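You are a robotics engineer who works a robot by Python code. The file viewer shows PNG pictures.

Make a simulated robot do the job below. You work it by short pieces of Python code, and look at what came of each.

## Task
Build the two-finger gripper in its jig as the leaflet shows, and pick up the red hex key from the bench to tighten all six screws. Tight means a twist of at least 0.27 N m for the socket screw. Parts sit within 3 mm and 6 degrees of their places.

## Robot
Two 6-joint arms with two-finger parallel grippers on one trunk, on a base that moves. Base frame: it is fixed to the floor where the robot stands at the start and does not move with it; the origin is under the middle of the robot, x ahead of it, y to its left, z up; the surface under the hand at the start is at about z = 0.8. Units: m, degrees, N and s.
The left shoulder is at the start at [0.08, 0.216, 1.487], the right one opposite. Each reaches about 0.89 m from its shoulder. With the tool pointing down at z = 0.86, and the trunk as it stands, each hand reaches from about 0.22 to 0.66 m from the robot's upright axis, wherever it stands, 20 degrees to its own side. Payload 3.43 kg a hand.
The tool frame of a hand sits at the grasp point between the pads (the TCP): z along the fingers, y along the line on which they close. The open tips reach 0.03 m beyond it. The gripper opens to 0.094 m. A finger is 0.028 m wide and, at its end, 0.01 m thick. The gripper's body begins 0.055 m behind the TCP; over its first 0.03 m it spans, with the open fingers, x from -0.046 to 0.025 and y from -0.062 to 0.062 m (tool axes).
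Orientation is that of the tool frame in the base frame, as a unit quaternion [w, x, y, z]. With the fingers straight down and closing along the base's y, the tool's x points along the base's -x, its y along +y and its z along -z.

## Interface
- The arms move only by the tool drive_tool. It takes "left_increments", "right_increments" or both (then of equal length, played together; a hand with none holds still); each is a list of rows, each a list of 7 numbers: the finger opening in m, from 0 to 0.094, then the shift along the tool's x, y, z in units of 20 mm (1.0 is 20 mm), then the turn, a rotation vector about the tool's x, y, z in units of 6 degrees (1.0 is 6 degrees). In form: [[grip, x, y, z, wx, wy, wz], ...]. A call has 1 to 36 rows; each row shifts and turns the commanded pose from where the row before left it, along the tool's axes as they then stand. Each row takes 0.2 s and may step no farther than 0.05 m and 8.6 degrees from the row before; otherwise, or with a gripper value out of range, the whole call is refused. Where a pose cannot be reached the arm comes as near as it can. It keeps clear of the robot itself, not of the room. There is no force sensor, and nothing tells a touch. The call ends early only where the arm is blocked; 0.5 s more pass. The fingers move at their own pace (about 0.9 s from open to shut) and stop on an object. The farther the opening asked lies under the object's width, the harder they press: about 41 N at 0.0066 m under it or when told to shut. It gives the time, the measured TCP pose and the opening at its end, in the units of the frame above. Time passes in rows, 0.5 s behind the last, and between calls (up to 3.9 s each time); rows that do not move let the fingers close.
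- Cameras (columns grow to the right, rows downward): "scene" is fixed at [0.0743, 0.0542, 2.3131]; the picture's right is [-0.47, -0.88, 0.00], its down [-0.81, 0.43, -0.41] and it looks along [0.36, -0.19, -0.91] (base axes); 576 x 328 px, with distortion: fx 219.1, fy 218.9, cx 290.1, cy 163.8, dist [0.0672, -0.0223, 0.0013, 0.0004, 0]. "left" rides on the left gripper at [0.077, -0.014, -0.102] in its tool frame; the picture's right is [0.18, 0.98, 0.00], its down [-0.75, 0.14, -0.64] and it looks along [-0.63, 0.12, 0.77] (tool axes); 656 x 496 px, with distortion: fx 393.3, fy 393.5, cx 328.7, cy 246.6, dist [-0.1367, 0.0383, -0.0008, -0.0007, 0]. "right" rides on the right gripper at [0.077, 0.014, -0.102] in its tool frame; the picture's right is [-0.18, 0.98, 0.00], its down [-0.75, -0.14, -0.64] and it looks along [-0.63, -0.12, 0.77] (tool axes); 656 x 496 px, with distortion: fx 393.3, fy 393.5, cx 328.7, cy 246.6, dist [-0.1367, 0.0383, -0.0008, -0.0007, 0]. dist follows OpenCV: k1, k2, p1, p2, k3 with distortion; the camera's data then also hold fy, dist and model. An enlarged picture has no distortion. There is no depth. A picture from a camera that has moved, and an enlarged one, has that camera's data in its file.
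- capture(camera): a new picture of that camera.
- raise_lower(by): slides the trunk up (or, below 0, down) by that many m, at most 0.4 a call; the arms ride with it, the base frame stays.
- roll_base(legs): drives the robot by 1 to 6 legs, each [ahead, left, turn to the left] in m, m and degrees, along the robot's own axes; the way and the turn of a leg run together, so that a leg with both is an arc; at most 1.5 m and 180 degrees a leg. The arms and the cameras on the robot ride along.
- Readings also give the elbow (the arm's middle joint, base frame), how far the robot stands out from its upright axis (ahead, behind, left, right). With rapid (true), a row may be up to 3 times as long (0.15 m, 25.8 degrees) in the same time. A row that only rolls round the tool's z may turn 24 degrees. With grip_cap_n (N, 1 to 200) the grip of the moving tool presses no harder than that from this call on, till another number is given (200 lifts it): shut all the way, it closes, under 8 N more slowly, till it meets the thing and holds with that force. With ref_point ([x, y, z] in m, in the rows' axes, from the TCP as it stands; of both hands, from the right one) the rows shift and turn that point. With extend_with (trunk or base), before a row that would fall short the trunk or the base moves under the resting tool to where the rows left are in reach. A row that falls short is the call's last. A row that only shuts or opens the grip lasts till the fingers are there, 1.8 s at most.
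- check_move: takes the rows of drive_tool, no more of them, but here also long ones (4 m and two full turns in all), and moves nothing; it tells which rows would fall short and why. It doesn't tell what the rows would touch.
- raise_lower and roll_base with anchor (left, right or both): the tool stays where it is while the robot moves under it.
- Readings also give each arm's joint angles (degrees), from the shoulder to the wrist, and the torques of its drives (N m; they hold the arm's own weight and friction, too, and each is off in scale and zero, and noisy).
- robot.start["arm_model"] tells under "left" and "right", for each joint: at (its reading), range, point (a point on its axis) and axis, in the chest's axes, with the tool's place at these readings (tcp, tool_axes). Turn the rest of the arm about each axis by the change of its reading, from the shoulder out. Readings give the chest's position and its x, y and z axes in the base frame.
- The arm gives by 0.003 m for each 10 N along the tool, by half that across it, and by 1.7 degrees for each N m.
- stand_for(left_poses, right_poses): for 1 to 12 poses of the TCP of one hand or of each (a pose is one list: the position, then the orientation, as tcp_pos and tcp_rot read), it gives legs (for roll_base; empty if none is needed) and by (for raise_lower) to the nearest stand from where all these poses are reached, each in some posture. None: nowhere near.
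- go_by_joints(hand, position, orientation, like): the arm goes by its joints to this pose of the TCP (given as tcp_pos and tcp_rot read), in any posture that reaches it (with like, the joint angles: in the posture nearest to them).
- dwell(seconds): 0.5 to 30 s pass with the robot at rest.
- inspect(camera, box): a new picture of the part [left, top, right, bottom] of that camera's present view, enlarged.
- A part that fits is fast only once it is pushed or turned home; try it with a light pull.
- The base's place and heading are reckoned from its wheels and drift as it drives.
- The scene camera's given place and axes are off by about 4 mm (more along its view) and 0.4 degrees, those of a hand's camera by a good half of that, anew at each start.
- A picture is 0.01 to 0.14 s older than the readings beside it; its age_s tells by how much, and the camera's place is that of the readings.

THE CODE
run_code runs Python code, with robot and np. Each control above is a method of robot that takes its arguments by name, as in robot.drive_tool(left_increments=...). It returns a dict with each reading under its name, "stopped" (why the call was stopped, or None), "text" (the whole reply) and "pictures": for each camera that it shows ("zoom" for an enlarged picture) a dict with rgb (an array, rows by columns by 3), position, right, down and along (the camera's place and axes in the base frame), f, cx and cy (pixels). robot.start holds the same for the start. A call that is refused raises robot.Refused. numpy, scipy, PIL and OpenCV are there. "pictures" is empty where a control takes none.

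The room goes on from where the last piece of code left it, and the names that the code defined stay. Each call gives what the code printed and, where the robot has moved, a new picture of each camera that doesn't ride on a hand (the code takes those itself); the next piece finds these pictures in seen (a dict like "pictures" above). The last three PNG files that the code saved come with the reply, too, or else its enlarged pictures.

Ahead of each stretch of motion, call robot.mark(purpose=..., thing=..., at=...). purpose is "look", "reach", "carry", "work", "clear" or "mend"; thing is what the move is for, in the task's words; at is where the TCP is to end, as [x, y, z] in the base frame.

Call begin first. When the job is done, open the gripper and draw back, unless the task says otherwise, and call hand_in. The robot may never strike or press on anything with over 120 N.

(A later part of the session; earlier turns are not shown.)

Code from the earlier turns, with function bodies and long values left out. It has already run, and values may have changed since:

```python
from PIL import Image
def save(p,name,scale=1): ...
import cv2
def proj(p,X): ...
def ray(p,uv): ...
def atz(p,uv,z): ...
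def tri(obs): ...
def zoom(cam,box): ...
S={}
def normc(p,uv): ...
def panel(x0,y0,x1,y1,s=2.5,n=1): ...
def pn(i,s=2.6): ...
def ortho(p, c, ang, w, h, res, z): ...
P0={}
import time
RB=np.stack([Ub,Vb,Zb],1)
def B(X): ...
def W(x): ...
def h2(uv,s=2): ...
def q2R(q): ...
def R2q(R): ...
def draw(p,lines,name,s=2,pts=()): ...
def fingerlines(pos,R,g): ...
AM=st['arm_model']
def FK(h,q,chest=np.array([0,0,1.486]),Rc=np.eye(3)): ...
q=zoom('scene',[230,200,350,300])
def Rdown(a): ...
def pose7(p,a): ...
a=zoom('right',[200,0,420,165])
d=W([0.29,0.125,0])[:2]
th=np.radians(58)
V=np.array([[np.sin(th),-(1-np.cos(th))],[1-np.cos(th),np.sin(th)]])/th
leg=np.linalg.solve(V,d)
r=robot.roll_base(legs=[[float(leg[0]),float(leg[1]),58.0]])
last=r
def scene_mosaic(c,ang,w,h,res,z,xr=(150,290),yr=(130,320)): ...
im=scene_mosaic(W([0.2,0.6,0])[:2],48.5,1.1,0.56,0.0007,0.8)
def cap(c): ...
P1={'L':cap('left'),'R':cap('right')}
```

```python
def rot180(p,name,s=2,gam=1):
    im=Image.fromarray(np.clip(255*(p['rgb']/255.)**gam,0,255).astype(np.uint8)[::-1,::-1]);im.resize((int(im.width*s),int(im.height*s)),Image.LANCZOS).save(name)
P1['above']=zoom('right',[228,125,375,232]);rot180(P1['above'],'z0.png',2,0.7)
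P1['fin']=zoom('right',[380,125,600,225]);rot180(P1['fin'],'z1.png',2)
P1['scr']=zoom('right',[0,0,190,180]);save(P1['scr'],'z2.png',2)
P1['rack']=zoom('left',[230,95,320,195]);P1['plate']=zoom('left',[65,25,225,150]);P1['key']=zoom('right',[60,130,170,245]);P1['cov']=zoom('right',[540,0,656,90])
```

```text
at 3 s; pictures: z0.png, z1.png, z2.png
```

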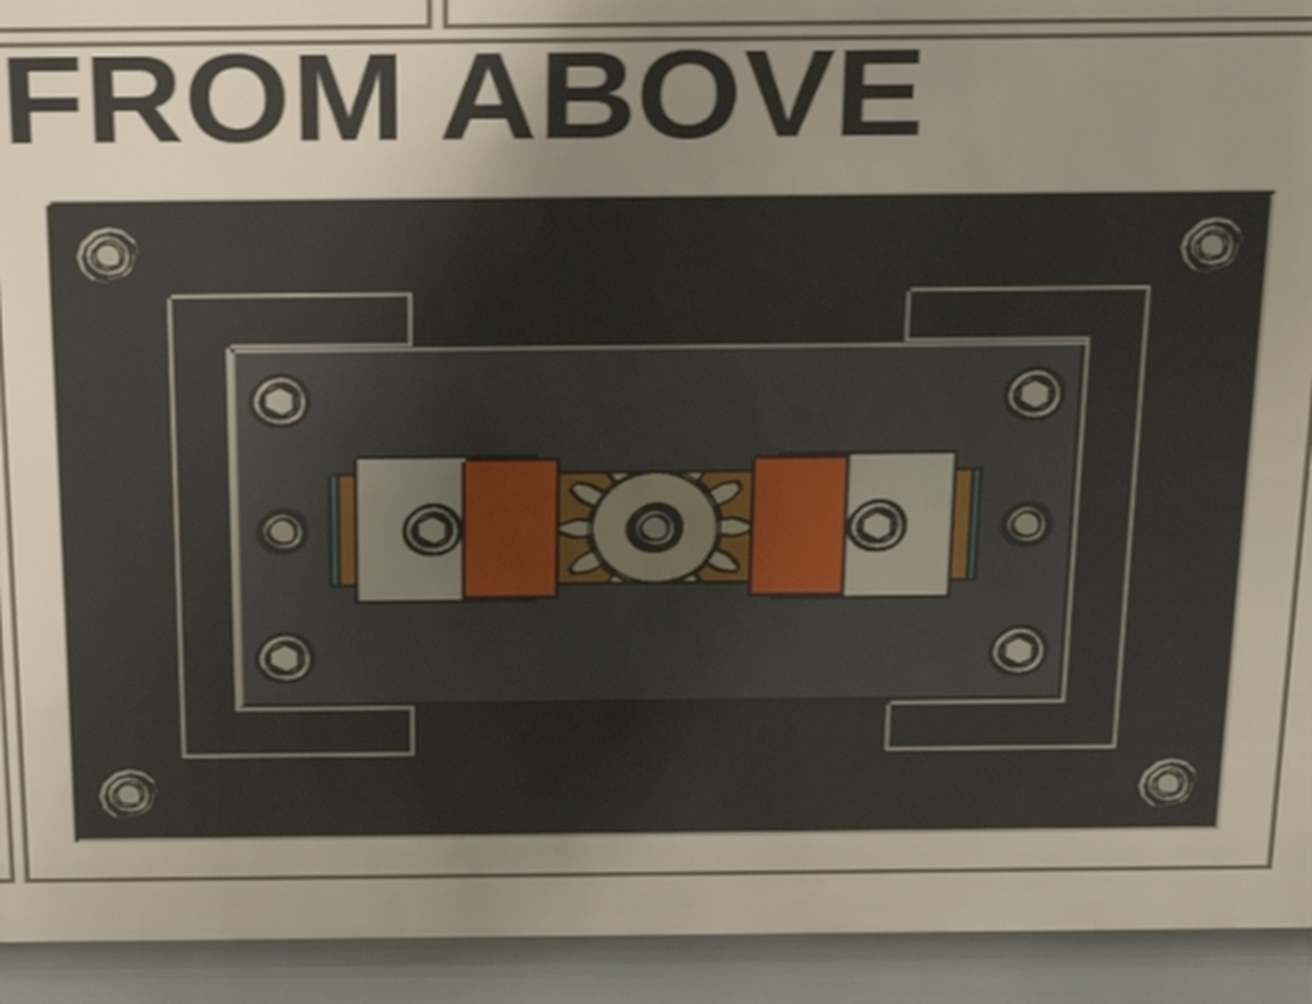

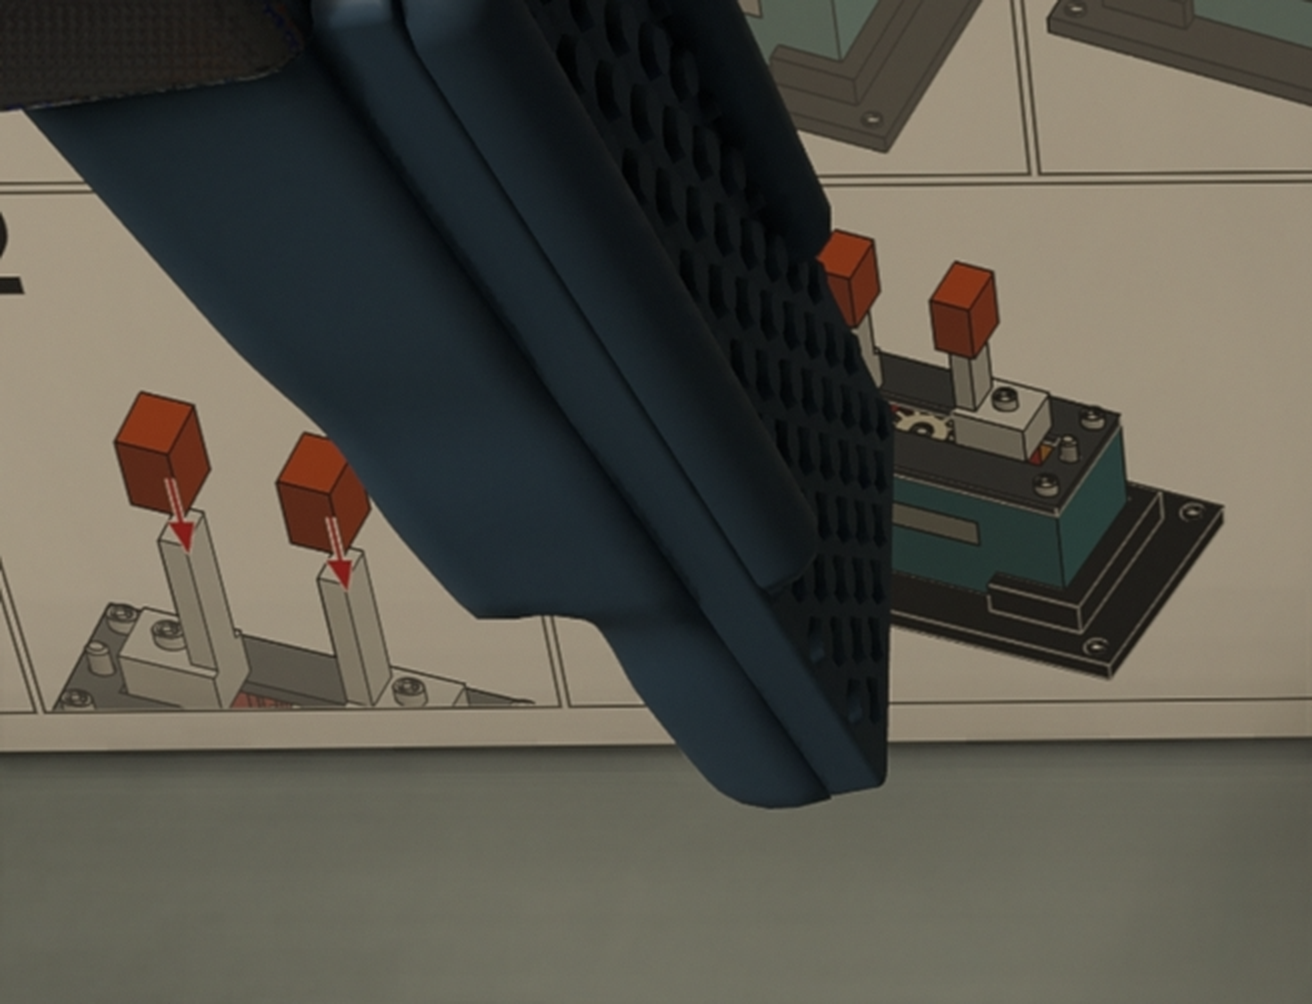

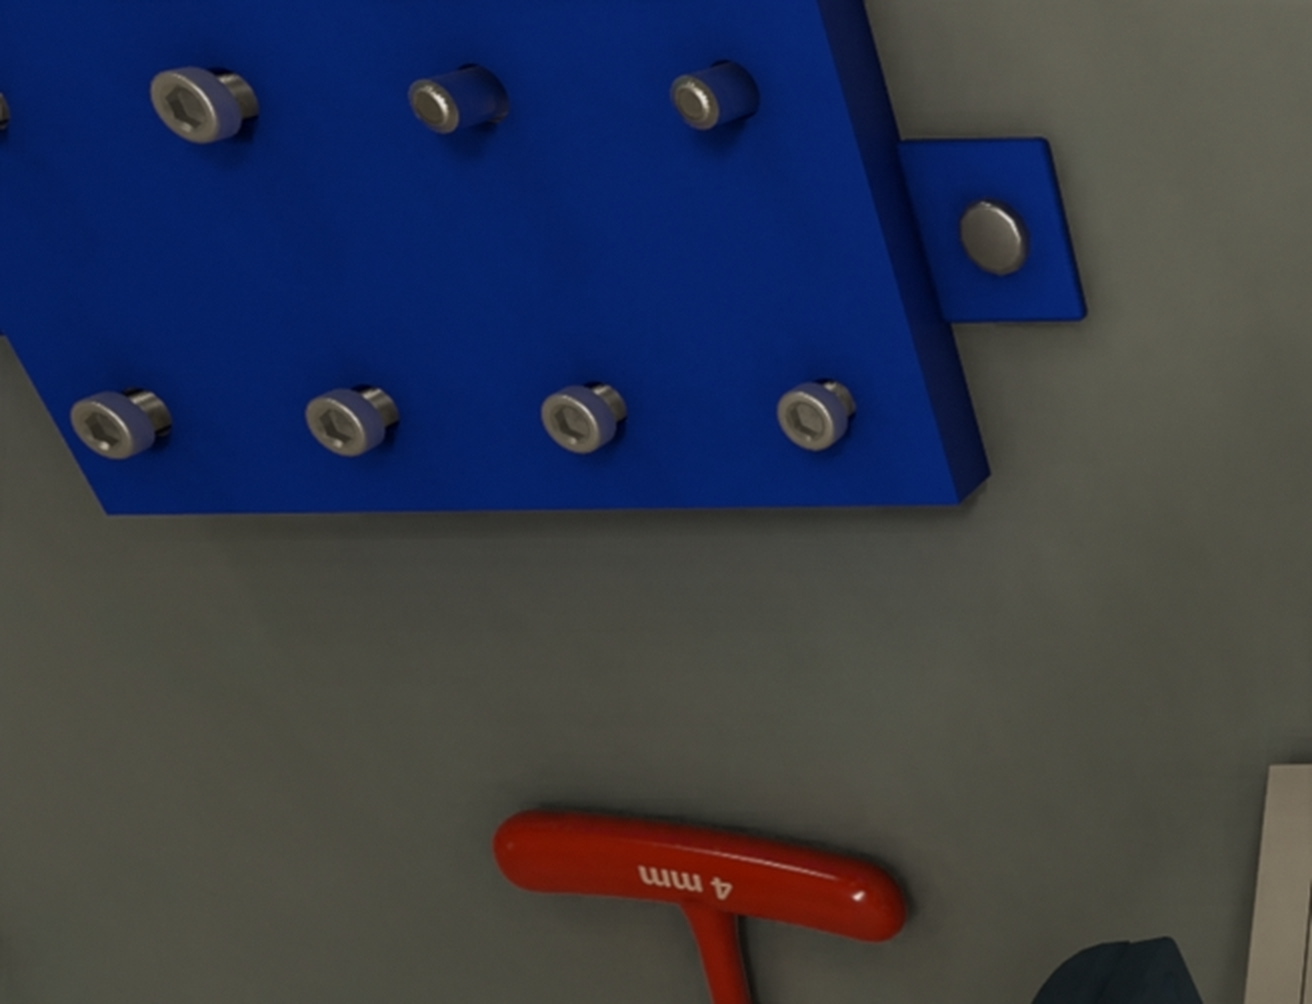

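```python
src=np.float32([(107,255),(1211,245),(1167,783),(128,794)])
# aspect from scene map: 222.5 x 127 px
Lu,Lv=155.5,155.5*127/222.5
Hh=cv2.getPerspectiveTransform(src,np.float32([[-Lu/2,Lv/2],[Lu/2,Lv/2],[Lu/2,-Lv/2],[-Lu/2,-Lv/2]]))
F=dict(screws=[(280,401),(1034,393),(1018,650),(286,659)],pins=[(282,531),(1026,524)],c=[(655,527)],fs=[(432,529),(877,525)],cover=[(234,351),(1084,343),(1061,696),(242,704)],slot=[(331,476),(980,469),(976,578),(332,586)],foot=[(357,459),(358,601),(955,452),(948,595),(537,456),(779,453)],pad=[(464,461),(557,597),(755,458),(844,594)],wall=[(171,297),(411,294),(411,344),(229,348),(184,756),(413,754),(413,707),(238,709),(1148,287),(909,290),(907,339),(1088,338)],plate=[(49,204),(1273,191),(1216,826),(77,840)],pin=[(558,528),(751,526),(592,528),(718,526)],orange=[(339,530),(970,524)])
for k,v in F.items(): print(k,np.round(cv2.perspectiveTransform(np.float32([v]),Hh)[0],1).tolist())
r=robot.check_move(right_increments=[[0.094,0,0,0,0,0,0]]);print(r['text'],r.keys())
t0=time.time();z=zoom('right',[0,0,110,83]);print(time.time()-t0,z['f'],z['cx'],z['cy'],z['rgb'].shape,z['position'],P1['R']['position'])
import os;print(os.cpu_count())
```

```text
screws [[-53.900001525878906, 21.100000381469727], [54.099998474121094, 21.299999237060547], [54.099998474121094, -21.100000381469727], [-53.79999923706055, -21.399999618530273]]
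pins [[-54.0, 0.0], [54.099998474121094, -0.0]]
c [[0.20000000298023224, 0.10000000149011612]]
fs [[-32.20000076293945, 0.10000000149011612], [32.400001525878906, 0.0]]
cover [[-60.29999923706055, 29.200000762939453], [60.79999923706055, 29.200000762939453], [60.900001525878906, -29.100000381469727], [-60.400001525878906, -29.0]]
slot [[-46.70000076293945, 8.899999618530273], [46.900001525878906, 9.100000381469727], [47.29999923706055, -8.899999618530273], [-46.79999923706055, -9.199999809265137]]
foot [[-43.0, 11.699999809265137], [-43.099998474121094, -11.699999809265137], [43.20000076293945, 11.899999618530273], [43.29999923706055, -11.699999809265137], [-17.100000381469727, 11.899999618530273], [17.799999237060547, 12.0]]
pad [[-27.600000381469727, 11.199999809265137], [-14.0, -11.399999618530273], [14.399999618530273, 11.199999809265137], [28.100000381469727, -11.399999618530273]]
wall [[-69.0, 37.79999923706055], [-35.099998474121094, 37.900001525878906], [-35.099998474121094, 30.0], [-61.0, 29.600000381469727], [-69.19999694824219, -37.900001525878906], [-35.20000076293945, -37.900001525878906], [-35.099998474121094, -29.799999237060547], [-61.0, -29.899999618530273], [69.30000305175781, 37.900001525878906], [35.400001525878906, 37.79999923706055], [35.5, 30.100000381469727], [61.29999923706055, 30.0]]
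plate [[-85.5999984741211, 52.29999923706055], [85.80000305175781, 52.599998474121094], [85.69999694824219, -52.099998474121094], [-85.69999694824219, -52.400001525878906]]
pin [[-13.899999618530273, 0.10000000149011612], [14.100000381469727, 0.10000000149011612], [-9.0, 0.0], [9.300000190734863, 0.10000000149011612]]
orange [[-45.70000076293945, 0.10000000149011612], [46.0, 0.0]]
every row is in reach dict_keys(['stopped', 'text', 'every row is in reach', 'pictures'])
0.6336097717285156 1878.4 1768.4 1329.0 (502, 656, 3) [0.5628 0.3184 1.1221] [0.5628 0.3184 1.1221]
2
at 3 s; pictures: scene, 147_zoom.png
```

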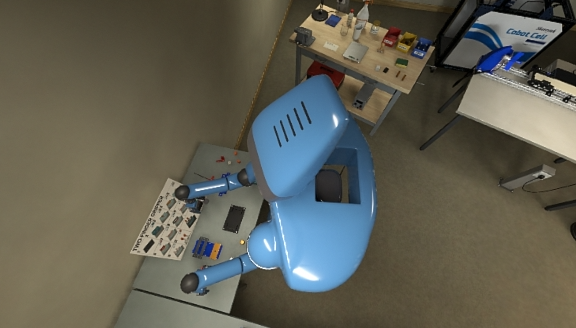

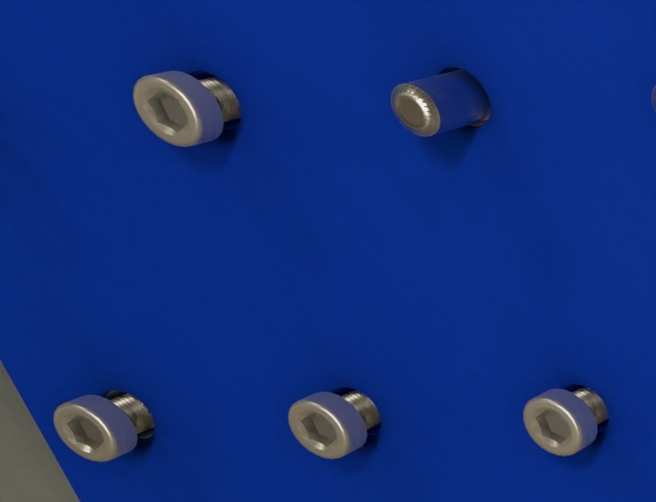

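```python
src=r'''
import numpy as np, cv2, time, pickle, os
from PIL import Image, ImageDraw
from scipy.spatial.transform import Rotation as Rot
from scipy.optimize import least_squares
from scipy.ndimage import map_coordinates, gaussian_filter1d
# ---- all in mm, bench frame (u right, v away, z up) ----
def Rz(a): return Rot.from_euler('z',a,degrees=True).as_matrix()
def Rv(v): return Rot.from_rotvec(np.radians(np.asarray(v,float))).as_matrix()
def rv(R): return np.degrees(Rot.from_matrix(R).as_rotvec())
def A(*x): return np.array(x,float)
def Wm(p): return [round(float(x),4) for x in W(np.asarray(p,float)/1000)]
def mark(purpose,thing,p): robot.mark(purpose=purpose,thing=thing,at=Wm(p))
def meas(r,h): return B(r[h+'_tcp_pos'])*1000, RB.T@q2R(r[h+'_tcp_rot'])
def yawof(R): return np.degrees(np.arctan2(R[1,0],R[0,0]))
def report(r,hs):
    for h in hs:
        p,R=meas(r,h)
        print(f"{h[0]} t={r['t']} cmd",np.round(CMD[h][0],1),'yaw %.1f'%yawof(CMD[h][1]),'d',np.round(p-CMD[h][0],1),'dr',np.round(rv(R@CMD[h][1].T),2),'g %.1f'%(1000*r[h+'_gripper_width']),'q',r[h+'_joint angles'],'tq',r[h+'_joint torques'],'chest %.0f'%(1000*r['chest position'][2]))
    if r['stopped']: print('STOPPED',r['stopped'])
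def plan(h,wps,v=40,w=8,blend=25,ease=True,start=None):
    # wps: list of dict(p,R,g,v,turn) ; returns list of (p,R,g) one per row
    p,R,g=start or (CMD[h][0],CMD[h][1],GRIP[h])
    P=[p];Rs=[R];G=[g];C=[0.]
    for wp in wps:
        p2=np.asarray(wp.get('p',p),float);g2=wp.get('g',g);vv=wp.get('v',v)
        if 'turn' in wp: rot=np.asarray(wp['turn'],float)   # world rotvec, may exceed 180
        else: rot=rv(wp.get('R',R)@R.T)
        d=np.linalg.norm(p2-p);c=max(d/vv,np.linalg.norm(rot)/wp.get('w',w),wp.get('n',0),1e-3)
        n=max(2,int(c*12))
        for t in np.linspace(0,1,n+1)[1:]:
            P.append(p+(p2-p)*t);Rs.append(Rv(rot*t)@R);G.append(g+(g2-g)*t);C.append(C[-1]+c/n)
        p,R,g=P[-1],Rs[-1],G[-1]
    P=np.array(P);C=np.array(C);T=C[-1]
    from scipy.spatial.transform import Slerp
    sl=Slerp(C,Rot.from_matrix(np.array(Rs)))
    N=max(1,int(np.ceil(T+(2 if ease and T>2.5 else 0)-1e-6)))
    wts=np.ones(N)
    if ease and T>2.5: wts[0]=wts[-1]=0.33;wts[1]=wts[-2]=0.72
    s=np.minimum(np.cumsum(wts)/wts.sum()*T,T)
    out=[]
    for c in s:
        hw=min(blend/25*0.9,c,T-c)
        cc=c+np.linspace(-hw,hw,7)
        pp=np.array([np.interp(cc,C,P[:,k]).mean() for k in range(3)])
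        out.append((pp,sl(c).as_matrix(),float(np.interp(c,C,G))))
    out[-1]=(P[-1],Rs[-1],G[-1])
    return out
def rows_of(h,poses,start=None):
    p,R=start or CMD[h];rows=[]
    for p2,R2,g in poses:
        d=R.T@(p2-p)/20;ww=rv(R.T@R2)/6
        rows.append([float(np.clip(g/1000,0,0.094))]+[float(np.round(x,7)) for x in d]+[float(np.round(x,7)) for x in ww]);p,R=p2,R2
    return rows
def run(paths,quiet=False,**kw):
    global last
    n=max(len(v) for v in paths.values())
    paths={h:list(v)+[v[-1]]*(n-len(v)) for h,v in paths.items()}
    k=int(np.ceil(n/36));m=int(np.ceil(n/k))
    for i in range(0,n,m):
        part={h:v[i:i+m] for h,v in paths.items()}
        r=robot.drive_tool(**{h+'_increments':rows_of(h,v) for h,v in part.items()},**kw);last=r
        for h,v in part.items():
            CMD[h]=(v[-1][0].copy(),v[-1][1].copy());GRIP[h]=v[-1][2]
            LOG.append((h,CMD[h],meas(r,h),r[h+'_joint angles'],r[h+'_joint torques'],r['chest position'],r['t']))
        if r['stopped']: print(r['text']);break
    if not quiet or r['stopped']: report(r,paths.keys())
    return r
def go(h,*wps,quiet=False,cap=None,**k):
    kw={} if cap is None else {'grip_cap_n':cap}
    return run({h:plan(h,wps,**k)},quiet=quiet,**kw)
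def grip(h,g,cap=None,quiet=False):
    kw={} if cap is None else {'grip_cap_n':cap}
    return run({h:[(CMD[h][0],CMD[h][1],g)]},quiet=quiet,**kw)
def chk(h,*wps,**k):
    ps=plan(h,wps,**k)
    if len(ps)>36: ps=[ps[i] for i in np.linspace(0,len(ps)-1,36).round().astype(int)]
    print(h,len(ps),robot.check_move(**{h+'_increments':rows_of(h,ps)})['text'])
def IK(h,p,R,q0=None,zc=None):
    q0=np.array(last[h+'_joint angles'] if q0 is None else q0,float)
    c=np.array([BASE[0],BASE[1],last['chest position'][2] if zc is None else zc]);Rc=Rz(BASE[2])
    pw=W(np.asarray(p)/1000);Rw=RB@R;ix=[0,1,3,4,5,6];rg=np.array(AM[h]['range'])[ix]
    def f(x):
        q=np.zeros(7);q[ix]=x;a,b,_=FK(h,q,c,Rc);return np.r_[(a-pw)*1000,rv(b@Rw.T)*3]
    s=least_squares(f,np.clip(q0[ix],rg[:,0]+.01,rg[:,1]-.01),bounds=(rg[:,0],rg[:,1]))
    q=np.zeros(7);q[ix]=s.x
    return np.round(q,1),round(float(np.linalg.norm(s.fun)),1)
# ---- pictures ----
def hires(cam,box=(0,0,656,310),zf=3.0):
    x0,y0,x1,y1=box;tw,th=656/zf,496/zf
    nx=max(1,int(np.ceil((x1-x0)/(tw*.9)-.12)));ny=max(1,int(np.ceil((y1-y0)/(th*.9)-.12)))
    xs=np.linspace(x0,x1-tw,nx) if nx>1 else [np.clip((x0+x1-tw)/2,0,656-tw)]
    ys=np.linspace(y0,y1-th,ny) if ny>1 else [np.clip((y0+y1-th)/2,0,496-th)]
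    T=[zoom(cam,[x,y,x+tw,y+th]) for x in xs for y in ys]
    f=393.3*zf
    a0=min(-t['cx']/t['f'] for t in T);a1=max((t['rgb'].shape[1]-1-t['cx'])/t['f'] for t in T)
    b0=min(-t['cy']/t['f'] for t in T);b1=max((t['rgb'].shape[0]-1-t['cy'])/t['f'] for t in T)
    Wd,Hd=int((a1-a0)*f)+1,int((b1-b0)*f)+1;cx,cy=-a0*f,-b0*f
    acc=np.zeros((Hd,Wd,3),np.float32);cnt=np.zeros((Hd,Wd),np.float32)
    for t in T:
        s=f/t['f'];M=np.array([[s,0,cx-s*t['cx']],[0,s,cy-s*t['cy']]]);hh,ww=t['rgb'].shape[:2]
        wt=np.outer(np.minimum(np.arange(hh),np.arange(hh)[::-1]).clip(0,60),np.minimum(np.arange(ww),np.arange(ww)[::-1]).clip(0,60)).astype(np.float32)
        wv=cv2.warpAffine(wt,M,(Wd,Hd))
        acc+=cv2.warpAffine(t['rgb'].astype(np.float32),M,(Wd,Hd),flags=cv2.INTER_CUBIC,borderMode=cv2.BORDER_REPLICATE)*wv[...,None];cnt+=wv
    return dict(rgb=(acc/np.maximum(cnt,1e-6)[...,None]).clip(0,255).astype(np.uint8),ok=cnt>20,f=f,cx=cx,cy=cy,read=(B(T[0]['position'])*1000,RB.T@np.stack([T[0]['right'],T[0]['down'],T[0]['along']],1)))
def orth(M):
    U,_,Vt=np.linalg.svd(np.array(M,float));return U@Vt
HE0={'left':(A(77,-14.4,-102),orth(np.array([[0.184,0.983,-0.001],[-0.7537,0.1405,-0.642],[-0.6309,0.119,0.7667]]).T)),
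     'right':(A(77,14.4,-102),orth(np.array([[-0.182,0.9833,0.001],[-0.755,-0.139,-0.6406],[-0.63,-0.1175,0.768]]).T))}
def snap(name,h,box=(0,0,656,310),zf=3.0,same=None):
    v=hires(h,box,zf);v.update(name=name,h=h,cmd=(CMD[h][0].copy(),CMD[h][1].copy()),g=1000*last[h+'_gripper_width'],key=same or name,cmds={k:(x[0].copy(),x[1].copy()) for k,x in CMD.items()})
    VW[name]=v
    if not same: PAR['d.'+name]=np.zeros(6)
    return v
def toolpose(v,P=None):
    P=P or PAR;d=P['d.'+v['key']];return v['cmd'][0]+d[:3],Rv(d[3:])@v['cmd'][1]
def campose(v,P=None):
    P=P or PAR;p,R=toolpose(v,P);e=P['he.'+v['h']];t,Q=HE0[v['h']]
    return p+R@(t+e[:3]),R@Rv(e[3:])@Q
def pj(v,X,P=None,cp=None):
    c,Q=cp or campose(v,P);Y=(np.atleast_2d(X)-c)@Q
    return np.stack([v['cx']+v['f']*Y[:,0]/Y[:,2],v['cy']+v['f']*Y[:,1]/Y[:,2]],1)
def vray(v,uv):
    c,Q=campose(v);d=Q@A((uv[0]-v['cx'])/v['f'],(uv[1]-v['cy'])/v['f'],1);return c,d/np.linalg.norm(d)
def vz(v,uv,z):
    c,d=vray(v,uv);return c+d*(z-c[2])/d[2]
def vtri(obs):
    M=np.zeros((3,3));b=np.zeros(3)
    for v,uv in obs:
        c,d=vray(v,uv);N=np.eye(3)-np.outer(d,d);M+=N;b+=N@c
    X=np.linalg.solve(M,b);return X,[np.round(pj(v,X)[0]-uv,1) for v,uv in obs]
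'''
open('/workdir/lib1.py','w').write(src);exec(src)
LOG=[];VW={};PAR={'he.left':np.zeros(6),'he.right':np.zeros(6)}
BASE=[0.301,-0.0975,59.22]
CMD={};GRIP={'left':94.,'right':94.}
for h in('left','right'):
    p=np.array([BASE[0],BASE[1],1.486])+Rz(BASE[2])@np.array(AM[h]['tcp'])
    CMD[h]=(B(p)*1000,Rdown(-90+BASE[2]-48.5))
report(last,['left','right'])
t0=time.time()
v=snap('R1','right');print(time.time()-t0,v['rgb'].shape)
v=snap('L1','left')
save(VW['R1'],'z0.png',0.6)
print(campose(v),v['read'])
```

```text
l t=3.2 cmd [-144.8  484.5 1020.5] yaw -79.3 d [-1.3  0.6  0.5] dr [ 0.11 -0.04 -0.04] g 93.9 q [22.3, 6.3, 0.0, 107.6, 0.0, -113.9, -22.3] tq [0.36, 11.07, 0.4, 6.26, 0.04, 0.01, -0.01] chest 1487
r t=3.2 cmd [ 210.5  688.7 1020.5] yaw -79.3 d [-0.   0.   0.3] dr [ 0.15  0.07 -0.04] g 94.0 q [-21.2, 28.6, 0.0, 75.2, 0.0, -103.8, 21.2] tq [-0.23, 20.19, -0.3, 4.73, 0.12, -0.08, 0.0] chest 1487
7.526482105255127 (1066, 2222, 3)
(array([-116.2806,  411.5212, 1122.5   ]), array([[-0.9315, -0.2782, -0.2342],
       [-0.3637,  0.7144,  0.5978],
       [ 0.001 ,  0.642 , -0.7667]])) (array([-116.3618,  410.5668, 1122.4   ]), array([[-0.9316, -0.2777, -0.2341],
       [-0.3632,  0.7135,  0.5992],
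       [ 0.0006,  0.6433, -0.7656]]))
at 3 s; pictures: z0.png
```

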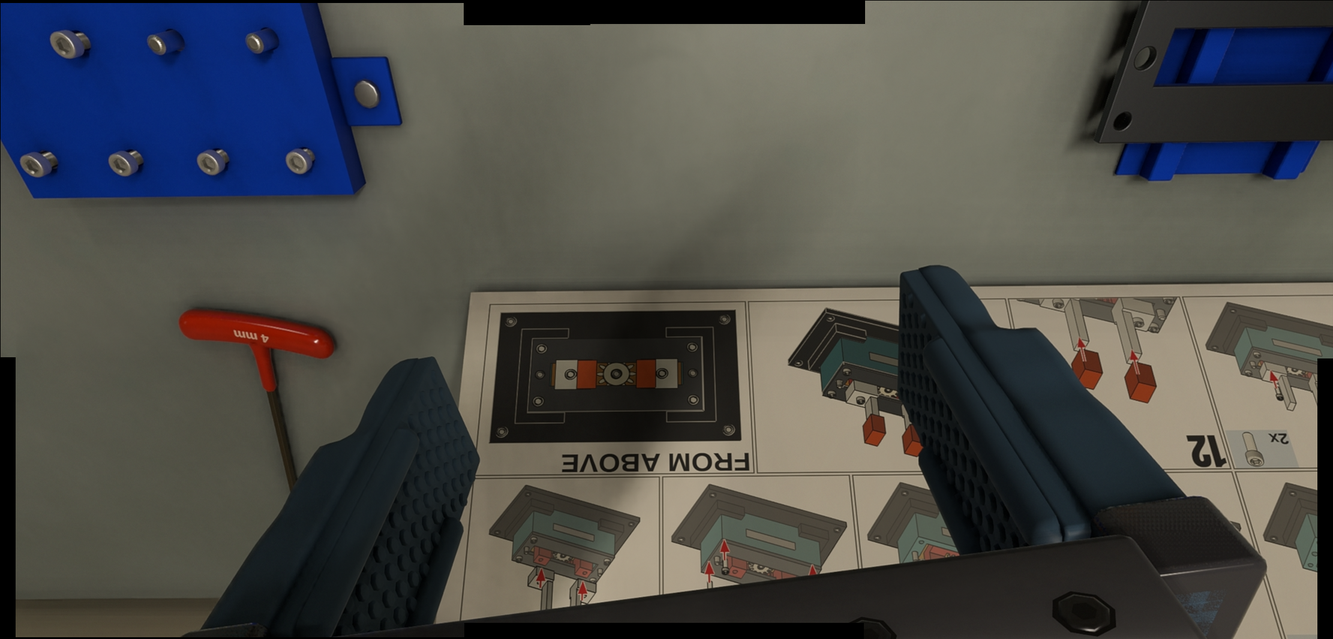

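```python
p=P0['Rh']
def bz(p,uv,z,s=2): return B(atz(p,h2(uv,s),z/1000))*1000
def height(p,uvb,uvt,z0,s=2):
    b=bz(p,uvb,z0,s);zs=np.arange(z0-40,z0+90,.1);e=[np.linalg.norm(bz(p,uvt,z,s)[:2]-b[:2]) for z in zs];return zs[np.argmin(e)]-z0,min(e)
print(height(p,(803,75),(853,207),800),height(p,(396,524),(392,682),800))
zt=845
for uv in[(853,207),(392,682),(626,817),(860,266),(951,338),(1037,404),(446,682),(533,733),(616,781),(830,297),(1007,431),(639,761),(468,660)]: print(uv,bz(p,uv,zt))
print(height(p,(639,761),(636,712),zt),height(p,(468,660),(497,633),zt))
print('finger',bz(p,(220,703),800),bz(p,(321,703),800),height(p,(321,703),(320,750),800))
# jig bolts, scene vs left
for a,b in(([177,647],[687,151]),([1165,500],[340,488]),([762,3],[560,544])):
    X,e=tri([(P0['Ljig'],h2(a)),(S['j'],h2(b))]);print(B(X)*1000,e)
for h,pp,a in(('right',[520,465,900],180),('right',[520,465,900],0),('right',[195,514,900],180),('right',[195,514,900],0),('left',[64,414,860],-90),('left',[195,514,900],-90),('left',[195,514,900],180),('left',[195,514,900],0)):
    print(h,pp,a,IK(h,pp,Rdown(a)))
```

```text
(np.float64(50.90000000002067), np.float64(0.2125043982348449)) (np.float64(50.800000000020646), np.float64(0.23972870948466976))
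(853, 207) [454.4834 443.3022 845.    ]
(392, 682) [574.7715 430.2878 845.    ]
(626, 817) [581.0297 488.3675 845.    ]
(860, 266) [461.8502 450.7382 845.    ]
(951, 338) [464.3393 471.8695 845.    ]
(1037, 404) [466.5204 492.6547 845.    ]
(446, 682) [569.5328 439.0337 845.    ]
(533, 733) [571.8277 460.118  845.    ]
(616, 781) [573.9719 481.0489 845.    ]
(830, 297) [468.646  450.1098 845.    ]
(1007, 431) [473.1396 491.9604 845.    ]
(639, 761) [567.2812 481.876  845.    ]
(468, 660) [562.8544 439.7755 845.    ]
(np.float64(-14.599999999994225), np.float64(0.6808224511056212)) (np.float64(-7.699999999992656), np.float64(5.661910887485521))
finger [632.0951 419.111  800.    ] [620.5958 438.3088 800.    ] (np.float64(15.600000000012642), np.float64(0.40986307800763594))
[268.5156 470.9513 813.3416] [array([1.4, 4. ]), array([1.1, 1.3])]
[113.794  556.68   822.2235] [array([0.6, 4.9]), array([1.2, 1.5])]
[114.6864 470.9909 817.6938] [array([0. , 0.2]), array([-0.1,  0.1])]
right [520, 465, 900] 180 (array([ 19.2, -21.1,   0. , 112.2,  -0. , -91.2,  81.5]), 0.0)
right [520, 465, 900] 0 (array([ 19.2, -21.1,   0. , 112.2,  -0. , -91.2, -98.5]), 0.0)
right [195, 514, 900] 180 (array([-36.6,   6.6,   0. ,  85.3,   0. , -91.9, 137.3]), 0.0)
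right [195, 514, 900] 0 (array([-36.6,   6.6,   0. ,  85.3,   0. , -91.9, -42.6]), 0.0)
left [64, 414, 860] -90 (array([-10.9, -16. ,   0. , 101.2,  -0. , -85.2,   0.1]), 0.0)
left [195, 514, 900] -90 (array([-31.4,   2.7,   0. ,  90. ,  -0. , -92.7,  20.6]), 0.0)
left [195, 514, 900] 180 (array([-31.4,   2.7,   0. ,  90. ,  -0. , -92.7, -69.4]), 0.0)
left [195, 514, 900] 0 (array([-31.4,   2.7,   0. ,  90. ,  -0. , -92.7, 110.6]), 0.0)
at 3 s; pictures: none, as the robot has not moved
```

```python
def Rt(yaw,tilt=0): return Rdown(yaw)@Rv([0,-tilt,0])
wr=dict(p=A(275,570,990),R=Rt(-45));wl=dict(p=A(-30,445,975),R=Rt(-118,10))
chk('right',wr);chk('left',wl)
mark('reach','housing',[518,466,900])
run({'right':plan('right',[wr]),'left':plan('left',[wl])})
snap('R2','right');snap('L2','left')
save(VW['R2'],'z0.png',0.6);save(VW['L2'],'z1.png',0.6)
```

```text
right 7 every row is in reach
left 7 every row is in reach
r t=5.0 cmd [275. 570. 990.] yaw -45.0 d [0.9 2.  0.2] dr [0.12 0.34 0.06] g 94.0 q [-22.4, 5.9, 0.0, 102.6, 0.1, -108.2, -12.0] tq [-0.23, 13.29, -0.87, 4.03, 0.07, -0.22, 0.05] chest 1487
l t=5.0 cmd [-30. 445. 975.] yaw -118.0 d [0.8 1.5 0. ] dr [ 0.15 -0.04 -0.02] g 93.9 q [13.1, -12.7, 0.0, 118.7, 8.0, -99.7, -50.0] tq [0.52, 5.84, 0.22, 6.76, 0.13, 0.01, 0.07] chest 1487
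at 5 s; pictures: scene, z0.png, z1.png
```

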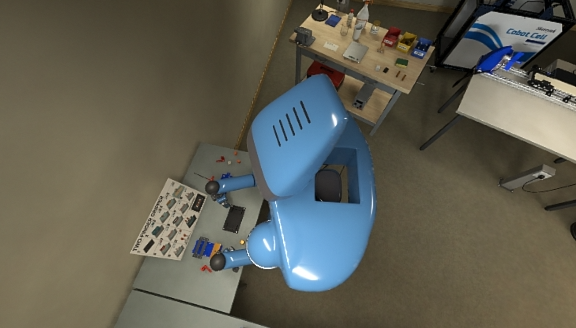

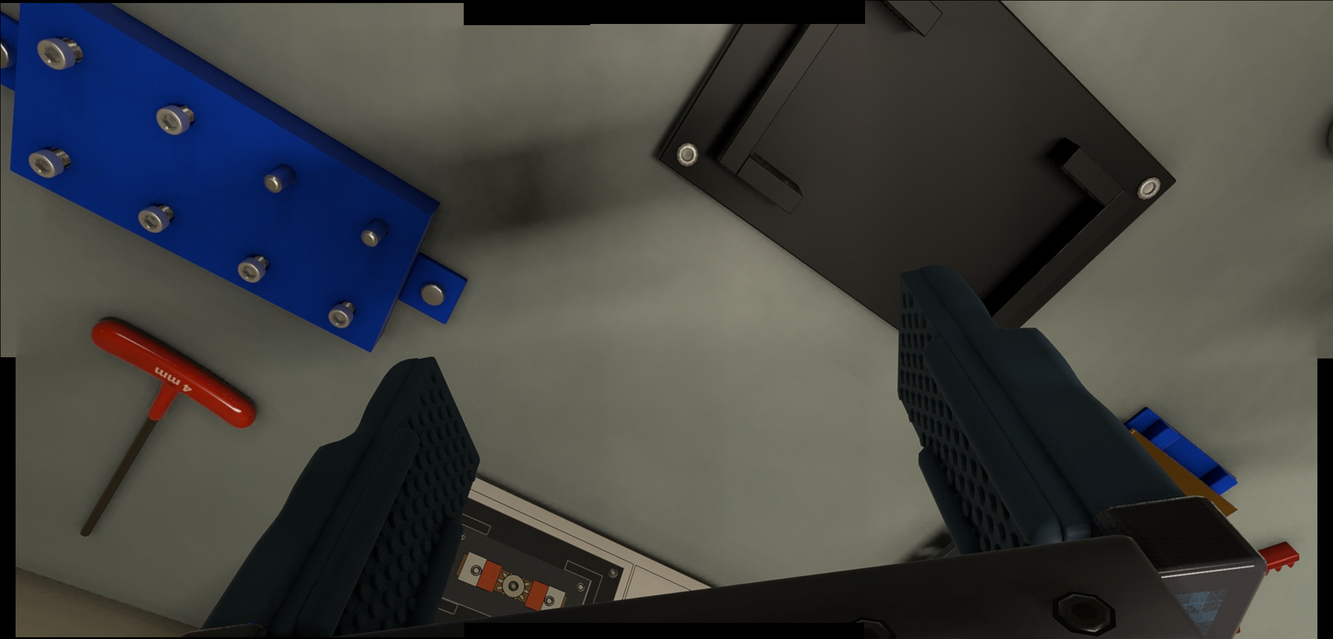

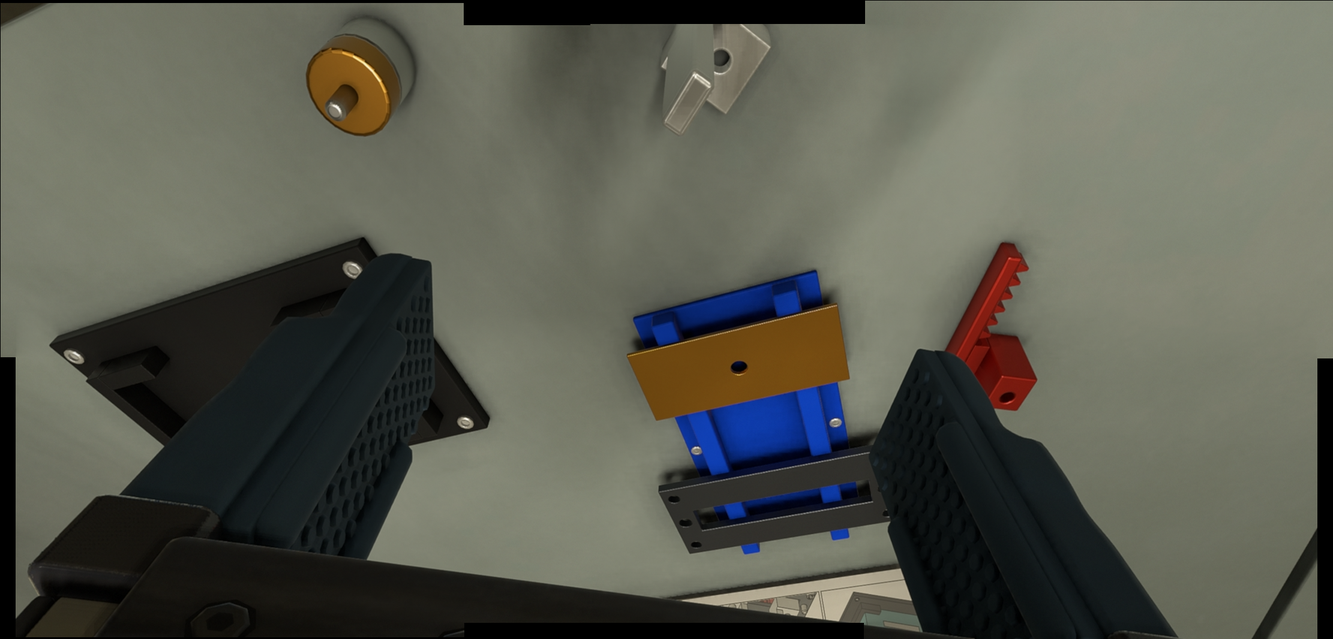

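```python
def fkb(h,q,zc=1.486):
    a,b,_=FK(h,q,np.array([BASE[0],BASE[1],zc]),Rz(BASE[2]));return B(a)*1000,RB.T@b
def camread_tool(v):
    c,Q=v['read'];t,Q0=HE0[v['h']];R=orth(Q)@Q0.T;return c-R@t,R
for h,n in(('left','L2'),('right','R2')):
    for nm,(p,R) in(('fk',fkb(h,last[h+'_joint angles'])),('tcp',meas(last,h)),('cam',camread_tool(VW[n]))):
        print(h,nm,np.round(p-CMD[h][0],2),np.round(rv(R@CMD[h][1].T),2))
    print(IK(h,*CMD[h],zc=1.486),last[h+'_joint angles'])
print(last['text'])
```

```text
left fk [ 0.48 -0.09 -0.32] [ 0.01 -0.05  0.03]
left tcp [0.85 1.46 0.  ] [ 0.15 -0.04 -0.02]
left cam [ 1.2   1.63 -0.78] [ 0.   -0.17 -0.13]
(array([ 13.2, -12.6,   0. , 118.7,   8. , -99.8, -50.1]), 0.0) [13.1, -12.7, 0.0, 118.7, 8.0, -99.7, -50.0]
right fk [-0.16 -0.26  0.26] [0.22 0.25 0.15]
right tcp [0.92 2.04 0.2 ] [0.12 0.34 0.06]
right cam [ 0.56  0.78 -1.42] [ 0.17  0.37 -0.02]
(array([ -22.4,    6.1,    0. ,  102.3,    0. , -108.4,  -11.9]), 0.0) [-22.4, 5.9, 0.0, 102.6, 0.1, -108.2, -12.0]
t: 5.0
left_tcp_pos: [0.274, 0.3537, 0.975]
left_tcp_rot: [0.087, -0.177, 0.98, 0.016]
left_gripper_width: 0.0939
left_joint angles: [13.1, -12.7, 0.0, 118.7, 8.0, -99.7, -50.0]
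left_joint torques: [0.52, 5.84, 0.22, 6.76, 0.13, 0.01, 0.07]
left_elbow: [0.1432, 0.0368, 1.1273]
right_tcp_pos: [0.5857, 0.2456, 0.9902]
right_tcp_rot: [-0.001, 0.729, -0.685, -0.003]
right_gripper_width: 0.094
right_joint angles: [-22.4, 5.9, 0.0, 102.6, 0.1, -108.2, -12.0]
right_joint torques: [-0.23, 13.29, -0.87, 4.03, 0.07, -0.22, 0.05]
right_elbow: [0.5388, -0.0659, 1.1288]
left joints allow a turn about the tool's z of: [120.0, -220.0]
right joints allow a turn about the tool's z of: [180.0, -160.0]
trunk travel left (down, up): [-0.818, 0.022]
robot x, y, heading: [0.3032, -0.0991, 59.3]
stands out: [0.488, 0.392, 0.348, 0.363]
chest position: [0.3027, -0.0989, 1.4874]
chest axes: [[0.5119, 0.859, -0.0001], [-0.859, 0.5119, 0.0], [0.0001, 0.0001, 1.0]]
at 5 s; pictures: none, as the robot has not moved
```

```python
src=r'''
class MB:
    def __init__(s,cam): s.X=[];s.T=[];s.occ=[];s.cam=cam;s.tag=[];s.cur=''
    def add(s,X,T): s.X.append(X);s.T.append(T);s.tag+= [s.cur]*len(X)
    def line(s,a,b,n=8,m=.06):
        a=np.asarray(a,float);b=np.asarray(b,float);t=np.linspace(m,1-m,n)[:,None]
        s.add(a+(b-a)*t,np.repeat(((b-a)/(np.linalg.norm(b-a)+1e-9))[None],n,0))
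    def rect(s,x0,x1,y0,y1,z,nx=10,ny=6):
        s.line((x0,y0,z),(x1,y0,z),nx);s.line((x1,y0,z),(x1,y1,z),ny);s.line((x1,y1,z),(x0,y1,z),nx);s.line((x0,y1,z),(x0,y0,z),ny)
    def circ(s,x,y,z,r,n=16):
        t=np.arange(n)*2*np.pi/n;c,si=np.cos(t),np.sin(t)
        s.add(np.stack([x+r*c,y+r*si,z+0*t],1),np.stack([-si,c,0*t],1))
    def obox(s,x0,x1,y0,y1,z0,z1): s.occ.append(('b',A(min(x0,x1),min(y0,y1),min(z0,z1)),A(max(x0,x1),max(y0,y1),max(z0,z1))))
    def ocyl(s,x,y,r,z0,z1): s.occ.append(('c',x,y,r,z0,z1))
    def box(s,x0,x1,y0,y1,z0,z1,nx=10,ny=6,nz=4,bottom=True,occ=True):
        s.rect(x0,x1,y0,y1,z1,nx,ny)
        if bottom: s.rect(x0,x1,y0,y1,z0,nx,ny)
        if nz:
            for x in(x0,x1):
                for y in(y0,y1): s.line((x,y,z0),(x,y,z1),nz,.15)
        if occ: s.obox(x0,x1,y0,y1,z0,z1)
    def sil(s,x,y,r,z0,z1,n=4):
        d=s.cam[:2]-A(x,y);L=np.linalg.norm(d)+1e-9;d=d/L;e=A(-d[1],d[0]);k=min(r/L,.99)
        for sg in(-1,1):
            q=A(x,y)+r*(k*d+sg*np.sqrt(1-k*k)*e);s.line((*q,z0),(*q,z1),n,.12)
    def cyl(s,x,y,r,z0,z1,n=16,nz=4,top=True,bottom=True):
        if top: s.circ(x,y,z1,r,n)
        if bottom: s.circ(x,y,z0,r,n)
        s.sil(x,y,r,z0,z1,nz);s.ocyl(x,y,r,z0,z1)
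def defmodel(name,fn,**dims):
    MODEL[name]=(fn,list(dims));PAR['m.'+name]=A(*[v[0] for v in dims.values()]);PRI['m.'+name]=(PAR['m.'+name].copy(),A(*[v[1] for v in dims.values()]))
def dims(name): return dict(zip(MODEL[name][1],np.round(PAR['m.'+name],2).tolist()))
class NS:
    def __init__(s,k,v): s.__dict__.update(zip(k,v))
def D(name): return NS(MODEL[name][1],PAR['m.'+name])
def inst(name,model,pose,sig=(5,5,0,0,0,5),parent='table'):
    INST[name]=(model,parent);PAR['p.'+name]=A(*pose);PRI['p.'+name]=(A(*pose),A(*sig))
    for k in [k for k in OBS if k[1]==name]: del OBS[k]
FLIP=np.diag([1.,-1,-1])
def ipose(name,v=None,P=None):
    P=P or PAR;x=P['p.'+name];R=Rv([x[3],x[4],0])@Rz(x[5]);par=INST[name][1]
    if par is None: return x[:3],R
    if par=='hand': t,Q=toolpose(v,P);Q=Q@FLIP
    else: t,Q=ipose(par,v,P)
    return t+Q@x[:3],Q@R
def chain(name):
    par=INST[name][1];return ['p.'+name]+([] if par in(None,'hand') else chain(par))
def build(name,v,P=None,cp=None):
    P=P or PAR;t,R=ipose(name,v,P);c=(cp or campose(v,P))[0];mn=INST[name][0];fn,ks=MODEL[mn]
    m=MB(R.T@(c-t));m.v=v;fn(m,NS(ks,P['m.'+mn]));m.t,m.R=t,R
    m.Xw=np.vstack(m.X)@R.T+t;m.Tw=np.vstack(m.T)@R.T;return m
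def blocked(X,c,occ,t,R,shr):
    Y=(X-t)@R;cc=(c-t)@R;d=cc-Y;L=np.linalg.norm(d,axis=1);d=d/L[:,None];d=np.where(abs(d)<1e-9,1e-9,d);out=np.zeros(len(X),bool)
    for o in occ:
        if o[0]=='b':
            a=(o[1]+shr-Y)/d;b=(o[2]-shr-Y)/d;t0=np.minimum(a,b).max(1);t1=np.maximum(a,b).min(1)
        else:
            _,x,y,r,z0,z1=o;q=Y[:,:2]-A(x,y);aa=(d[:,:2]**2).sum(1);bb=(q*d[:,:2]).sum(1);ds=bb*bb-aa*((q*q).sum(1)-(r-shr)**2)
            sq=np.sqrt(np.maximum(ds,0));za=(z0+shr-Y[:,2])/d[:,2];zb=(z1-shr-Y[:,2])/d[:,2]
            t0=np.maximum((-bb-sq)/aa,np.minimum(za,zb));t1=np.where(ds>0,np.minimum((-bb+sq)/aa,np.maximum(za,zb)),-1)
        out|=(t1>np.maximum(t0,0))&(t0<L)
    return out
def handocc(g,body=True):
    o=[]
    for s in(-1,1):
        for y1,z0,z1 in((12,5,30.3),(23,-60,7)):
            ya,yb=s*(g/2+.2),s*(g/2+y1);o.append(('b',A(-14.3,min(ya,yb),z0),A(14.3,max(ya,yb),z1)))
        ya,yb=s*(g/2),s*(g/2+28);o.append(('b',A(-20,min(ya,yb),-70),A(20,max(ya,yb),-49)))
    o.append(('b',A(-46,-64,-90),A(26,64,-54)))
    return o
def visible(v,m,others=()):
    c,Q=campose(v);ok=~blocked(m.Xw,c,m.occ,m.t,m.R,0.06)
    for n in others:
        o=build(n,v);ok&=~blocked(m.Xw,c,o.occ,o.t,o.R,0.02 if n in (INST[m.name][1],) else -0.0)
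    t,R=toolpose(v)
    if INST[m.name][0]!='tips': ok&=~blocked(m.Xw,c,handocc(v['g']),t,R,-0.3)
    oh='left' if v['h']=='right' else 'right'
    if 'og' in v: ok&=~blocked(m.Xw,c,handocc(v['og'])+[('b',A(-50,-50,-300),A(95,50,-85))],*v['cmds'][oh],-1.5)
    uv=pj(v,m.Xw);H,Wd=v['ok'].shape
    ins=(uv[:,0]>4)&(uv[:,0]<Wd-5)&(uv[:,1]>4)&(uv[:,1]<H-5)&((m.Xw-c)@Q[:,2]>20);ok&=ins
    ok[ok]&=v['ok'][uv[ok,1].astype(int),uv[ok,0].astype(int)]
    return ok
def gimg(v):
    if 'gi' not in v: v['gi']=cv2.GaussianBlur((255*(v['rgb'].astype(np.float32)/255)**0.7),(0,0),0.8)
    return v['gi']
def profiles(v,uv,nr,tg,s):
    g=gimg(v);acc=0
    for k in(-2.5,-1.2,0,1.2,2.5):
        pts=(uv[:,None,:]+k*tg[:,None,:]+s[None,:,None]*nr[:,None,:]).astype(np.float32)
        acc=acc+cv2.remap(g,pts[...,0],pts[...,1],cv2.INTER_LINEAR,borderMode=cv2.BORDER_REPLICATE)
    return np.linalg.norm(np.gradient(acc/5,s,axis=1),axis=2)
def prep(vn,name,skip=()):
    v=VW[vn];m=build(name,v);m.name=name
    ok=visible(v,m,[n for n in v.get('objs',[]) if n!=name])
    skip=tuple(skip)+tuple(v.get('skip',{}).get(name,()))
    if skip: ok&=~np.isin(m.tag,skip)
    idx=np.where(ok)[0];uv=pj(v,m.Xw[idx]);tg=pj(v,m.Xw[idx]+.1*m.Tw[idx])-uv;tg/=np.linalg.norm(tg,axis=1)[:,None]+1e-12
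    return v,m,idx,uv,tg,np.stack([-tg[:,1],tg[:,0]],1)
def measure(vn,name,rng,thr=1.5,shift=(0,0)):
    v,m,idx,uv,tg,nr=prep(vn,name)
    if len(idx)==0: OBS.pop((vn,name),None);return
    uv=uv+A(*shift);s=np.arange(-rng-1,rng+1.01,.5);G=profiles(v,uv,nr,tg,s)
    pk=np.zeros_like(G);pk[:,1:-1]=np.where((G[:,1:-1]>=G[:,:-2])&(G[:,1:-1]>G[:,2:]),G[:,1:-1],0)
    sc=np.sqrt(pk)*np.exp(-.5*(s/(.8*rng))**2);j=sc.argmax(1).clip(1,len(s)-2);r=np.arange(len(j))
    a,b,c=G[r,j-1],G[r,j],G[r,j+1];off=s[j]+.5*np.clip(.5*(a-c)/np.minimum(a-2*b+c,-1e-6),-1,1);good=pk[r,j]>thr
    OBS[(vn,name)]=dict(idx=idx[good],pt=(uv+nr*off[:,None])[good],nr=nr[good],w=np.minimum(1,b[good]/6)**.5,n=len(idx))
def coarse(vn,name,rng=30):
    v,m,idx,uv,tg,nr=prep(vn,name)
    if len(idx)==0: return (0,0)
    g=cv2.GaussianBlur(gimg(v),(0,0),1.2);gx=np.gradient(g,axis=1);gy=np.gradient(g,axis=0)
    s=np.arange(-rng,rng+1);H,Wd=g.shape[:2];sc=np.zeros((len(s),len(s)))
    for (u,w),n in zip(uv,nr):
        yy=np.clip(int(round(w))+s,0,H-1)[:,None];xx=np.clip(int(round(u))+s,0,Wd-1)[None]
        sc+=np.sqrt(np.linalg.norm(gx[yy,xx]*n[0]+gy[yy,xx]*n[1],axis=2))
    j,i=np.unravel_index(sc.argmax(),sc.shape);return (int(s[i]),int(s[j]))
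def resid(k,P):
    v=VW[k[0]];o=OBS[k]
    if 'loc' in o:
        t,R=ipose(k[1].split('#')[0],v,P);return ((pj(v,o['loc']@R.T+t,P)-o['pt'])*2).ravel()
    cp=campose(v,P);m=build(k[1],v,P,cp)
    return ((pj(v,m.Xw[o['idx']],P,cp)-o['pt'])*o['nr']).sum(1)*o['w']
def solve(keys,free,it=3,sig=1.0):
    ix={};n=0
    for f in free:
        for j in np.where(PRI[f][1]>0)[0]: ix[(f,j)]=n;n+=1
    for _ in range(it):
        H=np.zeros((n,n));g=np.zeros(n)
        for (f,j),i in ix.items(): H[i,i]+=1/PRI[f][1][j]**2;g[i]+=(PAR[f][j]-PRI[f][0][j])/PRI[f][1][j]**2
        for k in keys:
            if k not in OBS or len(OBS[k]['pt'])==0: continue
            v=VW[k[0]];nm=k[1].split('#')[0];dep=['d.'+v['key'],'he.'+v['h'],'m.'+INST[nm][0]]+chain(nm)
            r=resid(k,PAR);cols=[];J=[]
            for (f,j),i in ix.items():
                if f in dep:
                    o=PAR[f][j];PAR[f][j]=o+.01;J.append((resid(k,PAR)-r)/.01);PAR[f][j]=o;cols.append(i)
            if not cols: continue
            J=np.array(J).T;sc=max(.6,2*np.median(abs(r)));w=(1/(1+(r/sc)**2) if 'loc' not in OBS[k] else np.ones(len(r)))/sig**2
            H[np.ix_(cols,cols)]+=J.T@(J*w[:,None]);g[cols]+=J.T@(r*w)
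        dx=-np.linalg.solve(H,g)
        for (f,j),i in ix.items(): PAR[f][j]+=dx[i]
        if abs(dx).max()<2e-3: break
    Cv=np.linalg.inv(H)
    for f in free: SD[f]=np.array([np.sqrt(Cv[ix[(f,j)],ix[(f,j)]]) if (f,j) in ix else 0 for j in range(len(PAR[f]))])
def fit(keys,free,rngs=(8,5,3),co=0,extra=(),show=True):
    for i,rg in enumerate(rngs):
        for k in keys:
            sh=coarse(*k,co) if (co and i==0) else (0,0)
            measure(*k,rg,shift=sh)
        solve(list(keys)+list(extra),free)
    if show:
        print('; '.join(f"{k[0]}/{k[1]} {len(OBS[k]['idx'])}/{OBS[k]['n']} {np.median(abs(resid(k,PAR))):.2f}" for k in keys if k in OBS and len(OBS[k]['idx'])))
        for f in free: print(f,dims(f[2:]) if f[:2]=='m.' else np.round(PAR[f],2),'+-',np.round(SD[f],2))
def clicks(vn,name,loc,pt,s=1.0,o=(0,0)):
    OBS[(vn,name+'#')]=dict(loc=np.array(loc,float),pt=(np.array(pt,float)+.5)/s-.5+A(*o));return (vn,name+'#')
def show(vn,names=(),fn='z0.png',crop=None,size=1100,gam=0.8,pts=(),pad=40):
    v=VW[vn];L=[prep(vn,n) for n in names]
    if crop is None:
        U=np.vstack([l[3] for l in L]+[pj(v,p) for p in pts]) if (L or len(pts)) else np.array([[0,0],v['ok'].shape[::-1]])
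        crop=[U[:,0].min()-pad,U[:,1].min()-pad,U[:,0].max()+pad,U[:,1].max()+pad]
    H,Wd=v['ok'].shape;x0,y0,x1,y1=int(max(0,crop[0])),int(max(0,crop[1])),int(min(Wd,crop[2])),int(min(H,crop[3]))
    s=min(size/(x1-x0),.8*size/(y1-y0),4)
    im=Image.fromarray((255*(v['rgb'][y0:y1,x0:x1]/255.)**gam).astype(np.uint8)).resize((int((x1-x0)*s),int((y1-y0)*s)),Image.LANCZOS);d=ImageDraw.Draw(im)
    for l,col in zip(L,['yellow','magenta','lime','cyan','white','red']*3):
        for p,t in zip((l[3]-A(x0,y0)+.5)*s-.5,l[4]): d.line([tuple(p-2*t),tuple(p+2*t)],fill=col)
    for p in pts:
        u,w=(pj(v,p)[0]-A(x0,y0)+.5)*s-.5;d.line([(u-7,w),(u+7,w)],fill='lime');d.line([(u,w-7),(u,w+7)],fill='lime')
    v['shown']=(s,(x0,y0))
    if fn: im.save(fn)
    return im
def px(vn,uv):
    s,o=VW[vn]['shown'];return (np.array(uv,float)+.5)/s-.5+A(*o)
def side(ims,fn='z0.png',vert=False):
    if vert:
        o=Image.new('RGB',(max(i.width for i in ims),sum(i.height for i in ims)));y=0
        for i in ims: o.paste(i,(0,y));y+=i.height
    else:
        o=Image.new('RGB',(sum(i.width for i in ims),max(i.height for i in ims)));x=0
        for i in ims: o.paste(i,(x,0));x+=i.width
    o.save(fn)
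def setprior(vn,q,zc=None):
    v=VW[vn];p,R=fkb(v['h'],q,zc or ZC);d=np.r_[.6*(p-v['cmd'][0]),.85*rv(R@v['cmd'][1].T)]
    PAR['d.'+vn]=d.copy();PRI['d.'+vn]=(d,A(.5,.5,.4,.08,.08,.08))
def look(name,h,objs=(),box=(0,0,656,310),zf=3.0,same=None):
    v=snap(name,h,box,zf,same);v['objs']=list(objs);v['og']=1000*last[('left' if h=='right' else 'right')+'_gripper_width']
    if not same: setprior(name,last[h+'_joint angles'])
    return v
'''
open('/workdir/lib2.py','w').write(src);exec(src)
MODEL={};INST={};OBS={};PRI={};SD={};ZC=1.486
for h in('left','right'): PRI['he.'+h]=(np.zeros(6),A(2.5,2.5,2.5,.3,.3,.3))
setprior('R1',[-21.2,28.6,0,75.2,0,-103.8,21.2]);setprior('L1',[22.3,6.3,0,107.6,0,-113.9,-22.3])
setprior('R2',last['right_joint angles']);setprior('L2',last['left_joint angles'])
defmodel('none',lambda m,d:None,a=(0,0));inst('table','none',(0,0,797,0,0,0),(0,0,5,.1,.1,0),None)
def m_jig(m,d):
    m.cur='plate';m.box(-d.a,d.a,-d.b,d.b,0,d.t,24,16,0,bottom=False)
    m.cur='bolt'
    for sx in(-1,1):
        for sy in(-1,1): m.circ(sx*d.bx,sy*d.by,d.t+d.bh,d.br,16)
    m.cur='wall'
    for sx in(-1,1):
        m.box(sx*d.ia,sx*(d.ia+8),-d.ib-8,d.ib+8,d.t,d.t+d.hw,2,10,0,bottom=False)
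        for sy in(-1,1): m.box(sx*d.e,sx*d.ia,sy*d.ib,sy*(d.ib+8),d.t,d.t+d.hw,5,2,0,bottom=False)
defmodel('jig',m_jig,a=(85.7,1),b=(52.4,1),t=(6,1),bx=(77.75,1),by=(44.4,1),bh=(1,1),br=(3.7,.5),ia=(61.1,1),ib=(29.9,1),e=(35.2,1),hw=(12,3))
inst('jig','jig',(195,514,0,0,0,0))
def m_holder(m,d):
    m.cur='box';m.box(-d.a,d.a,-d.b,d.b,0,d.h,20,12,3,bottom=False)
    m.cur='tab'
    for s in(-1,1): m.circ(s*d.tx,0,d.tz,d.tr,16)
defmodel('holder',m_holder,a=(69,2),b=(35.5,2),h=(15,3),tx=(80,2),tz=(5,2),tr=(4,1))
inst('holder','holder',(413,668,0,0,0,0))
side([show('R1',['holder'],None,size=650),show('R2',['holder'],None,size=650)],'z0.png')
side([show('R2',['jig'],None,size=650),show('L2',['jig'],None,size=650)],'z1.png')
```

```text
at 5 s; pictures: z0.png, z1.png
```

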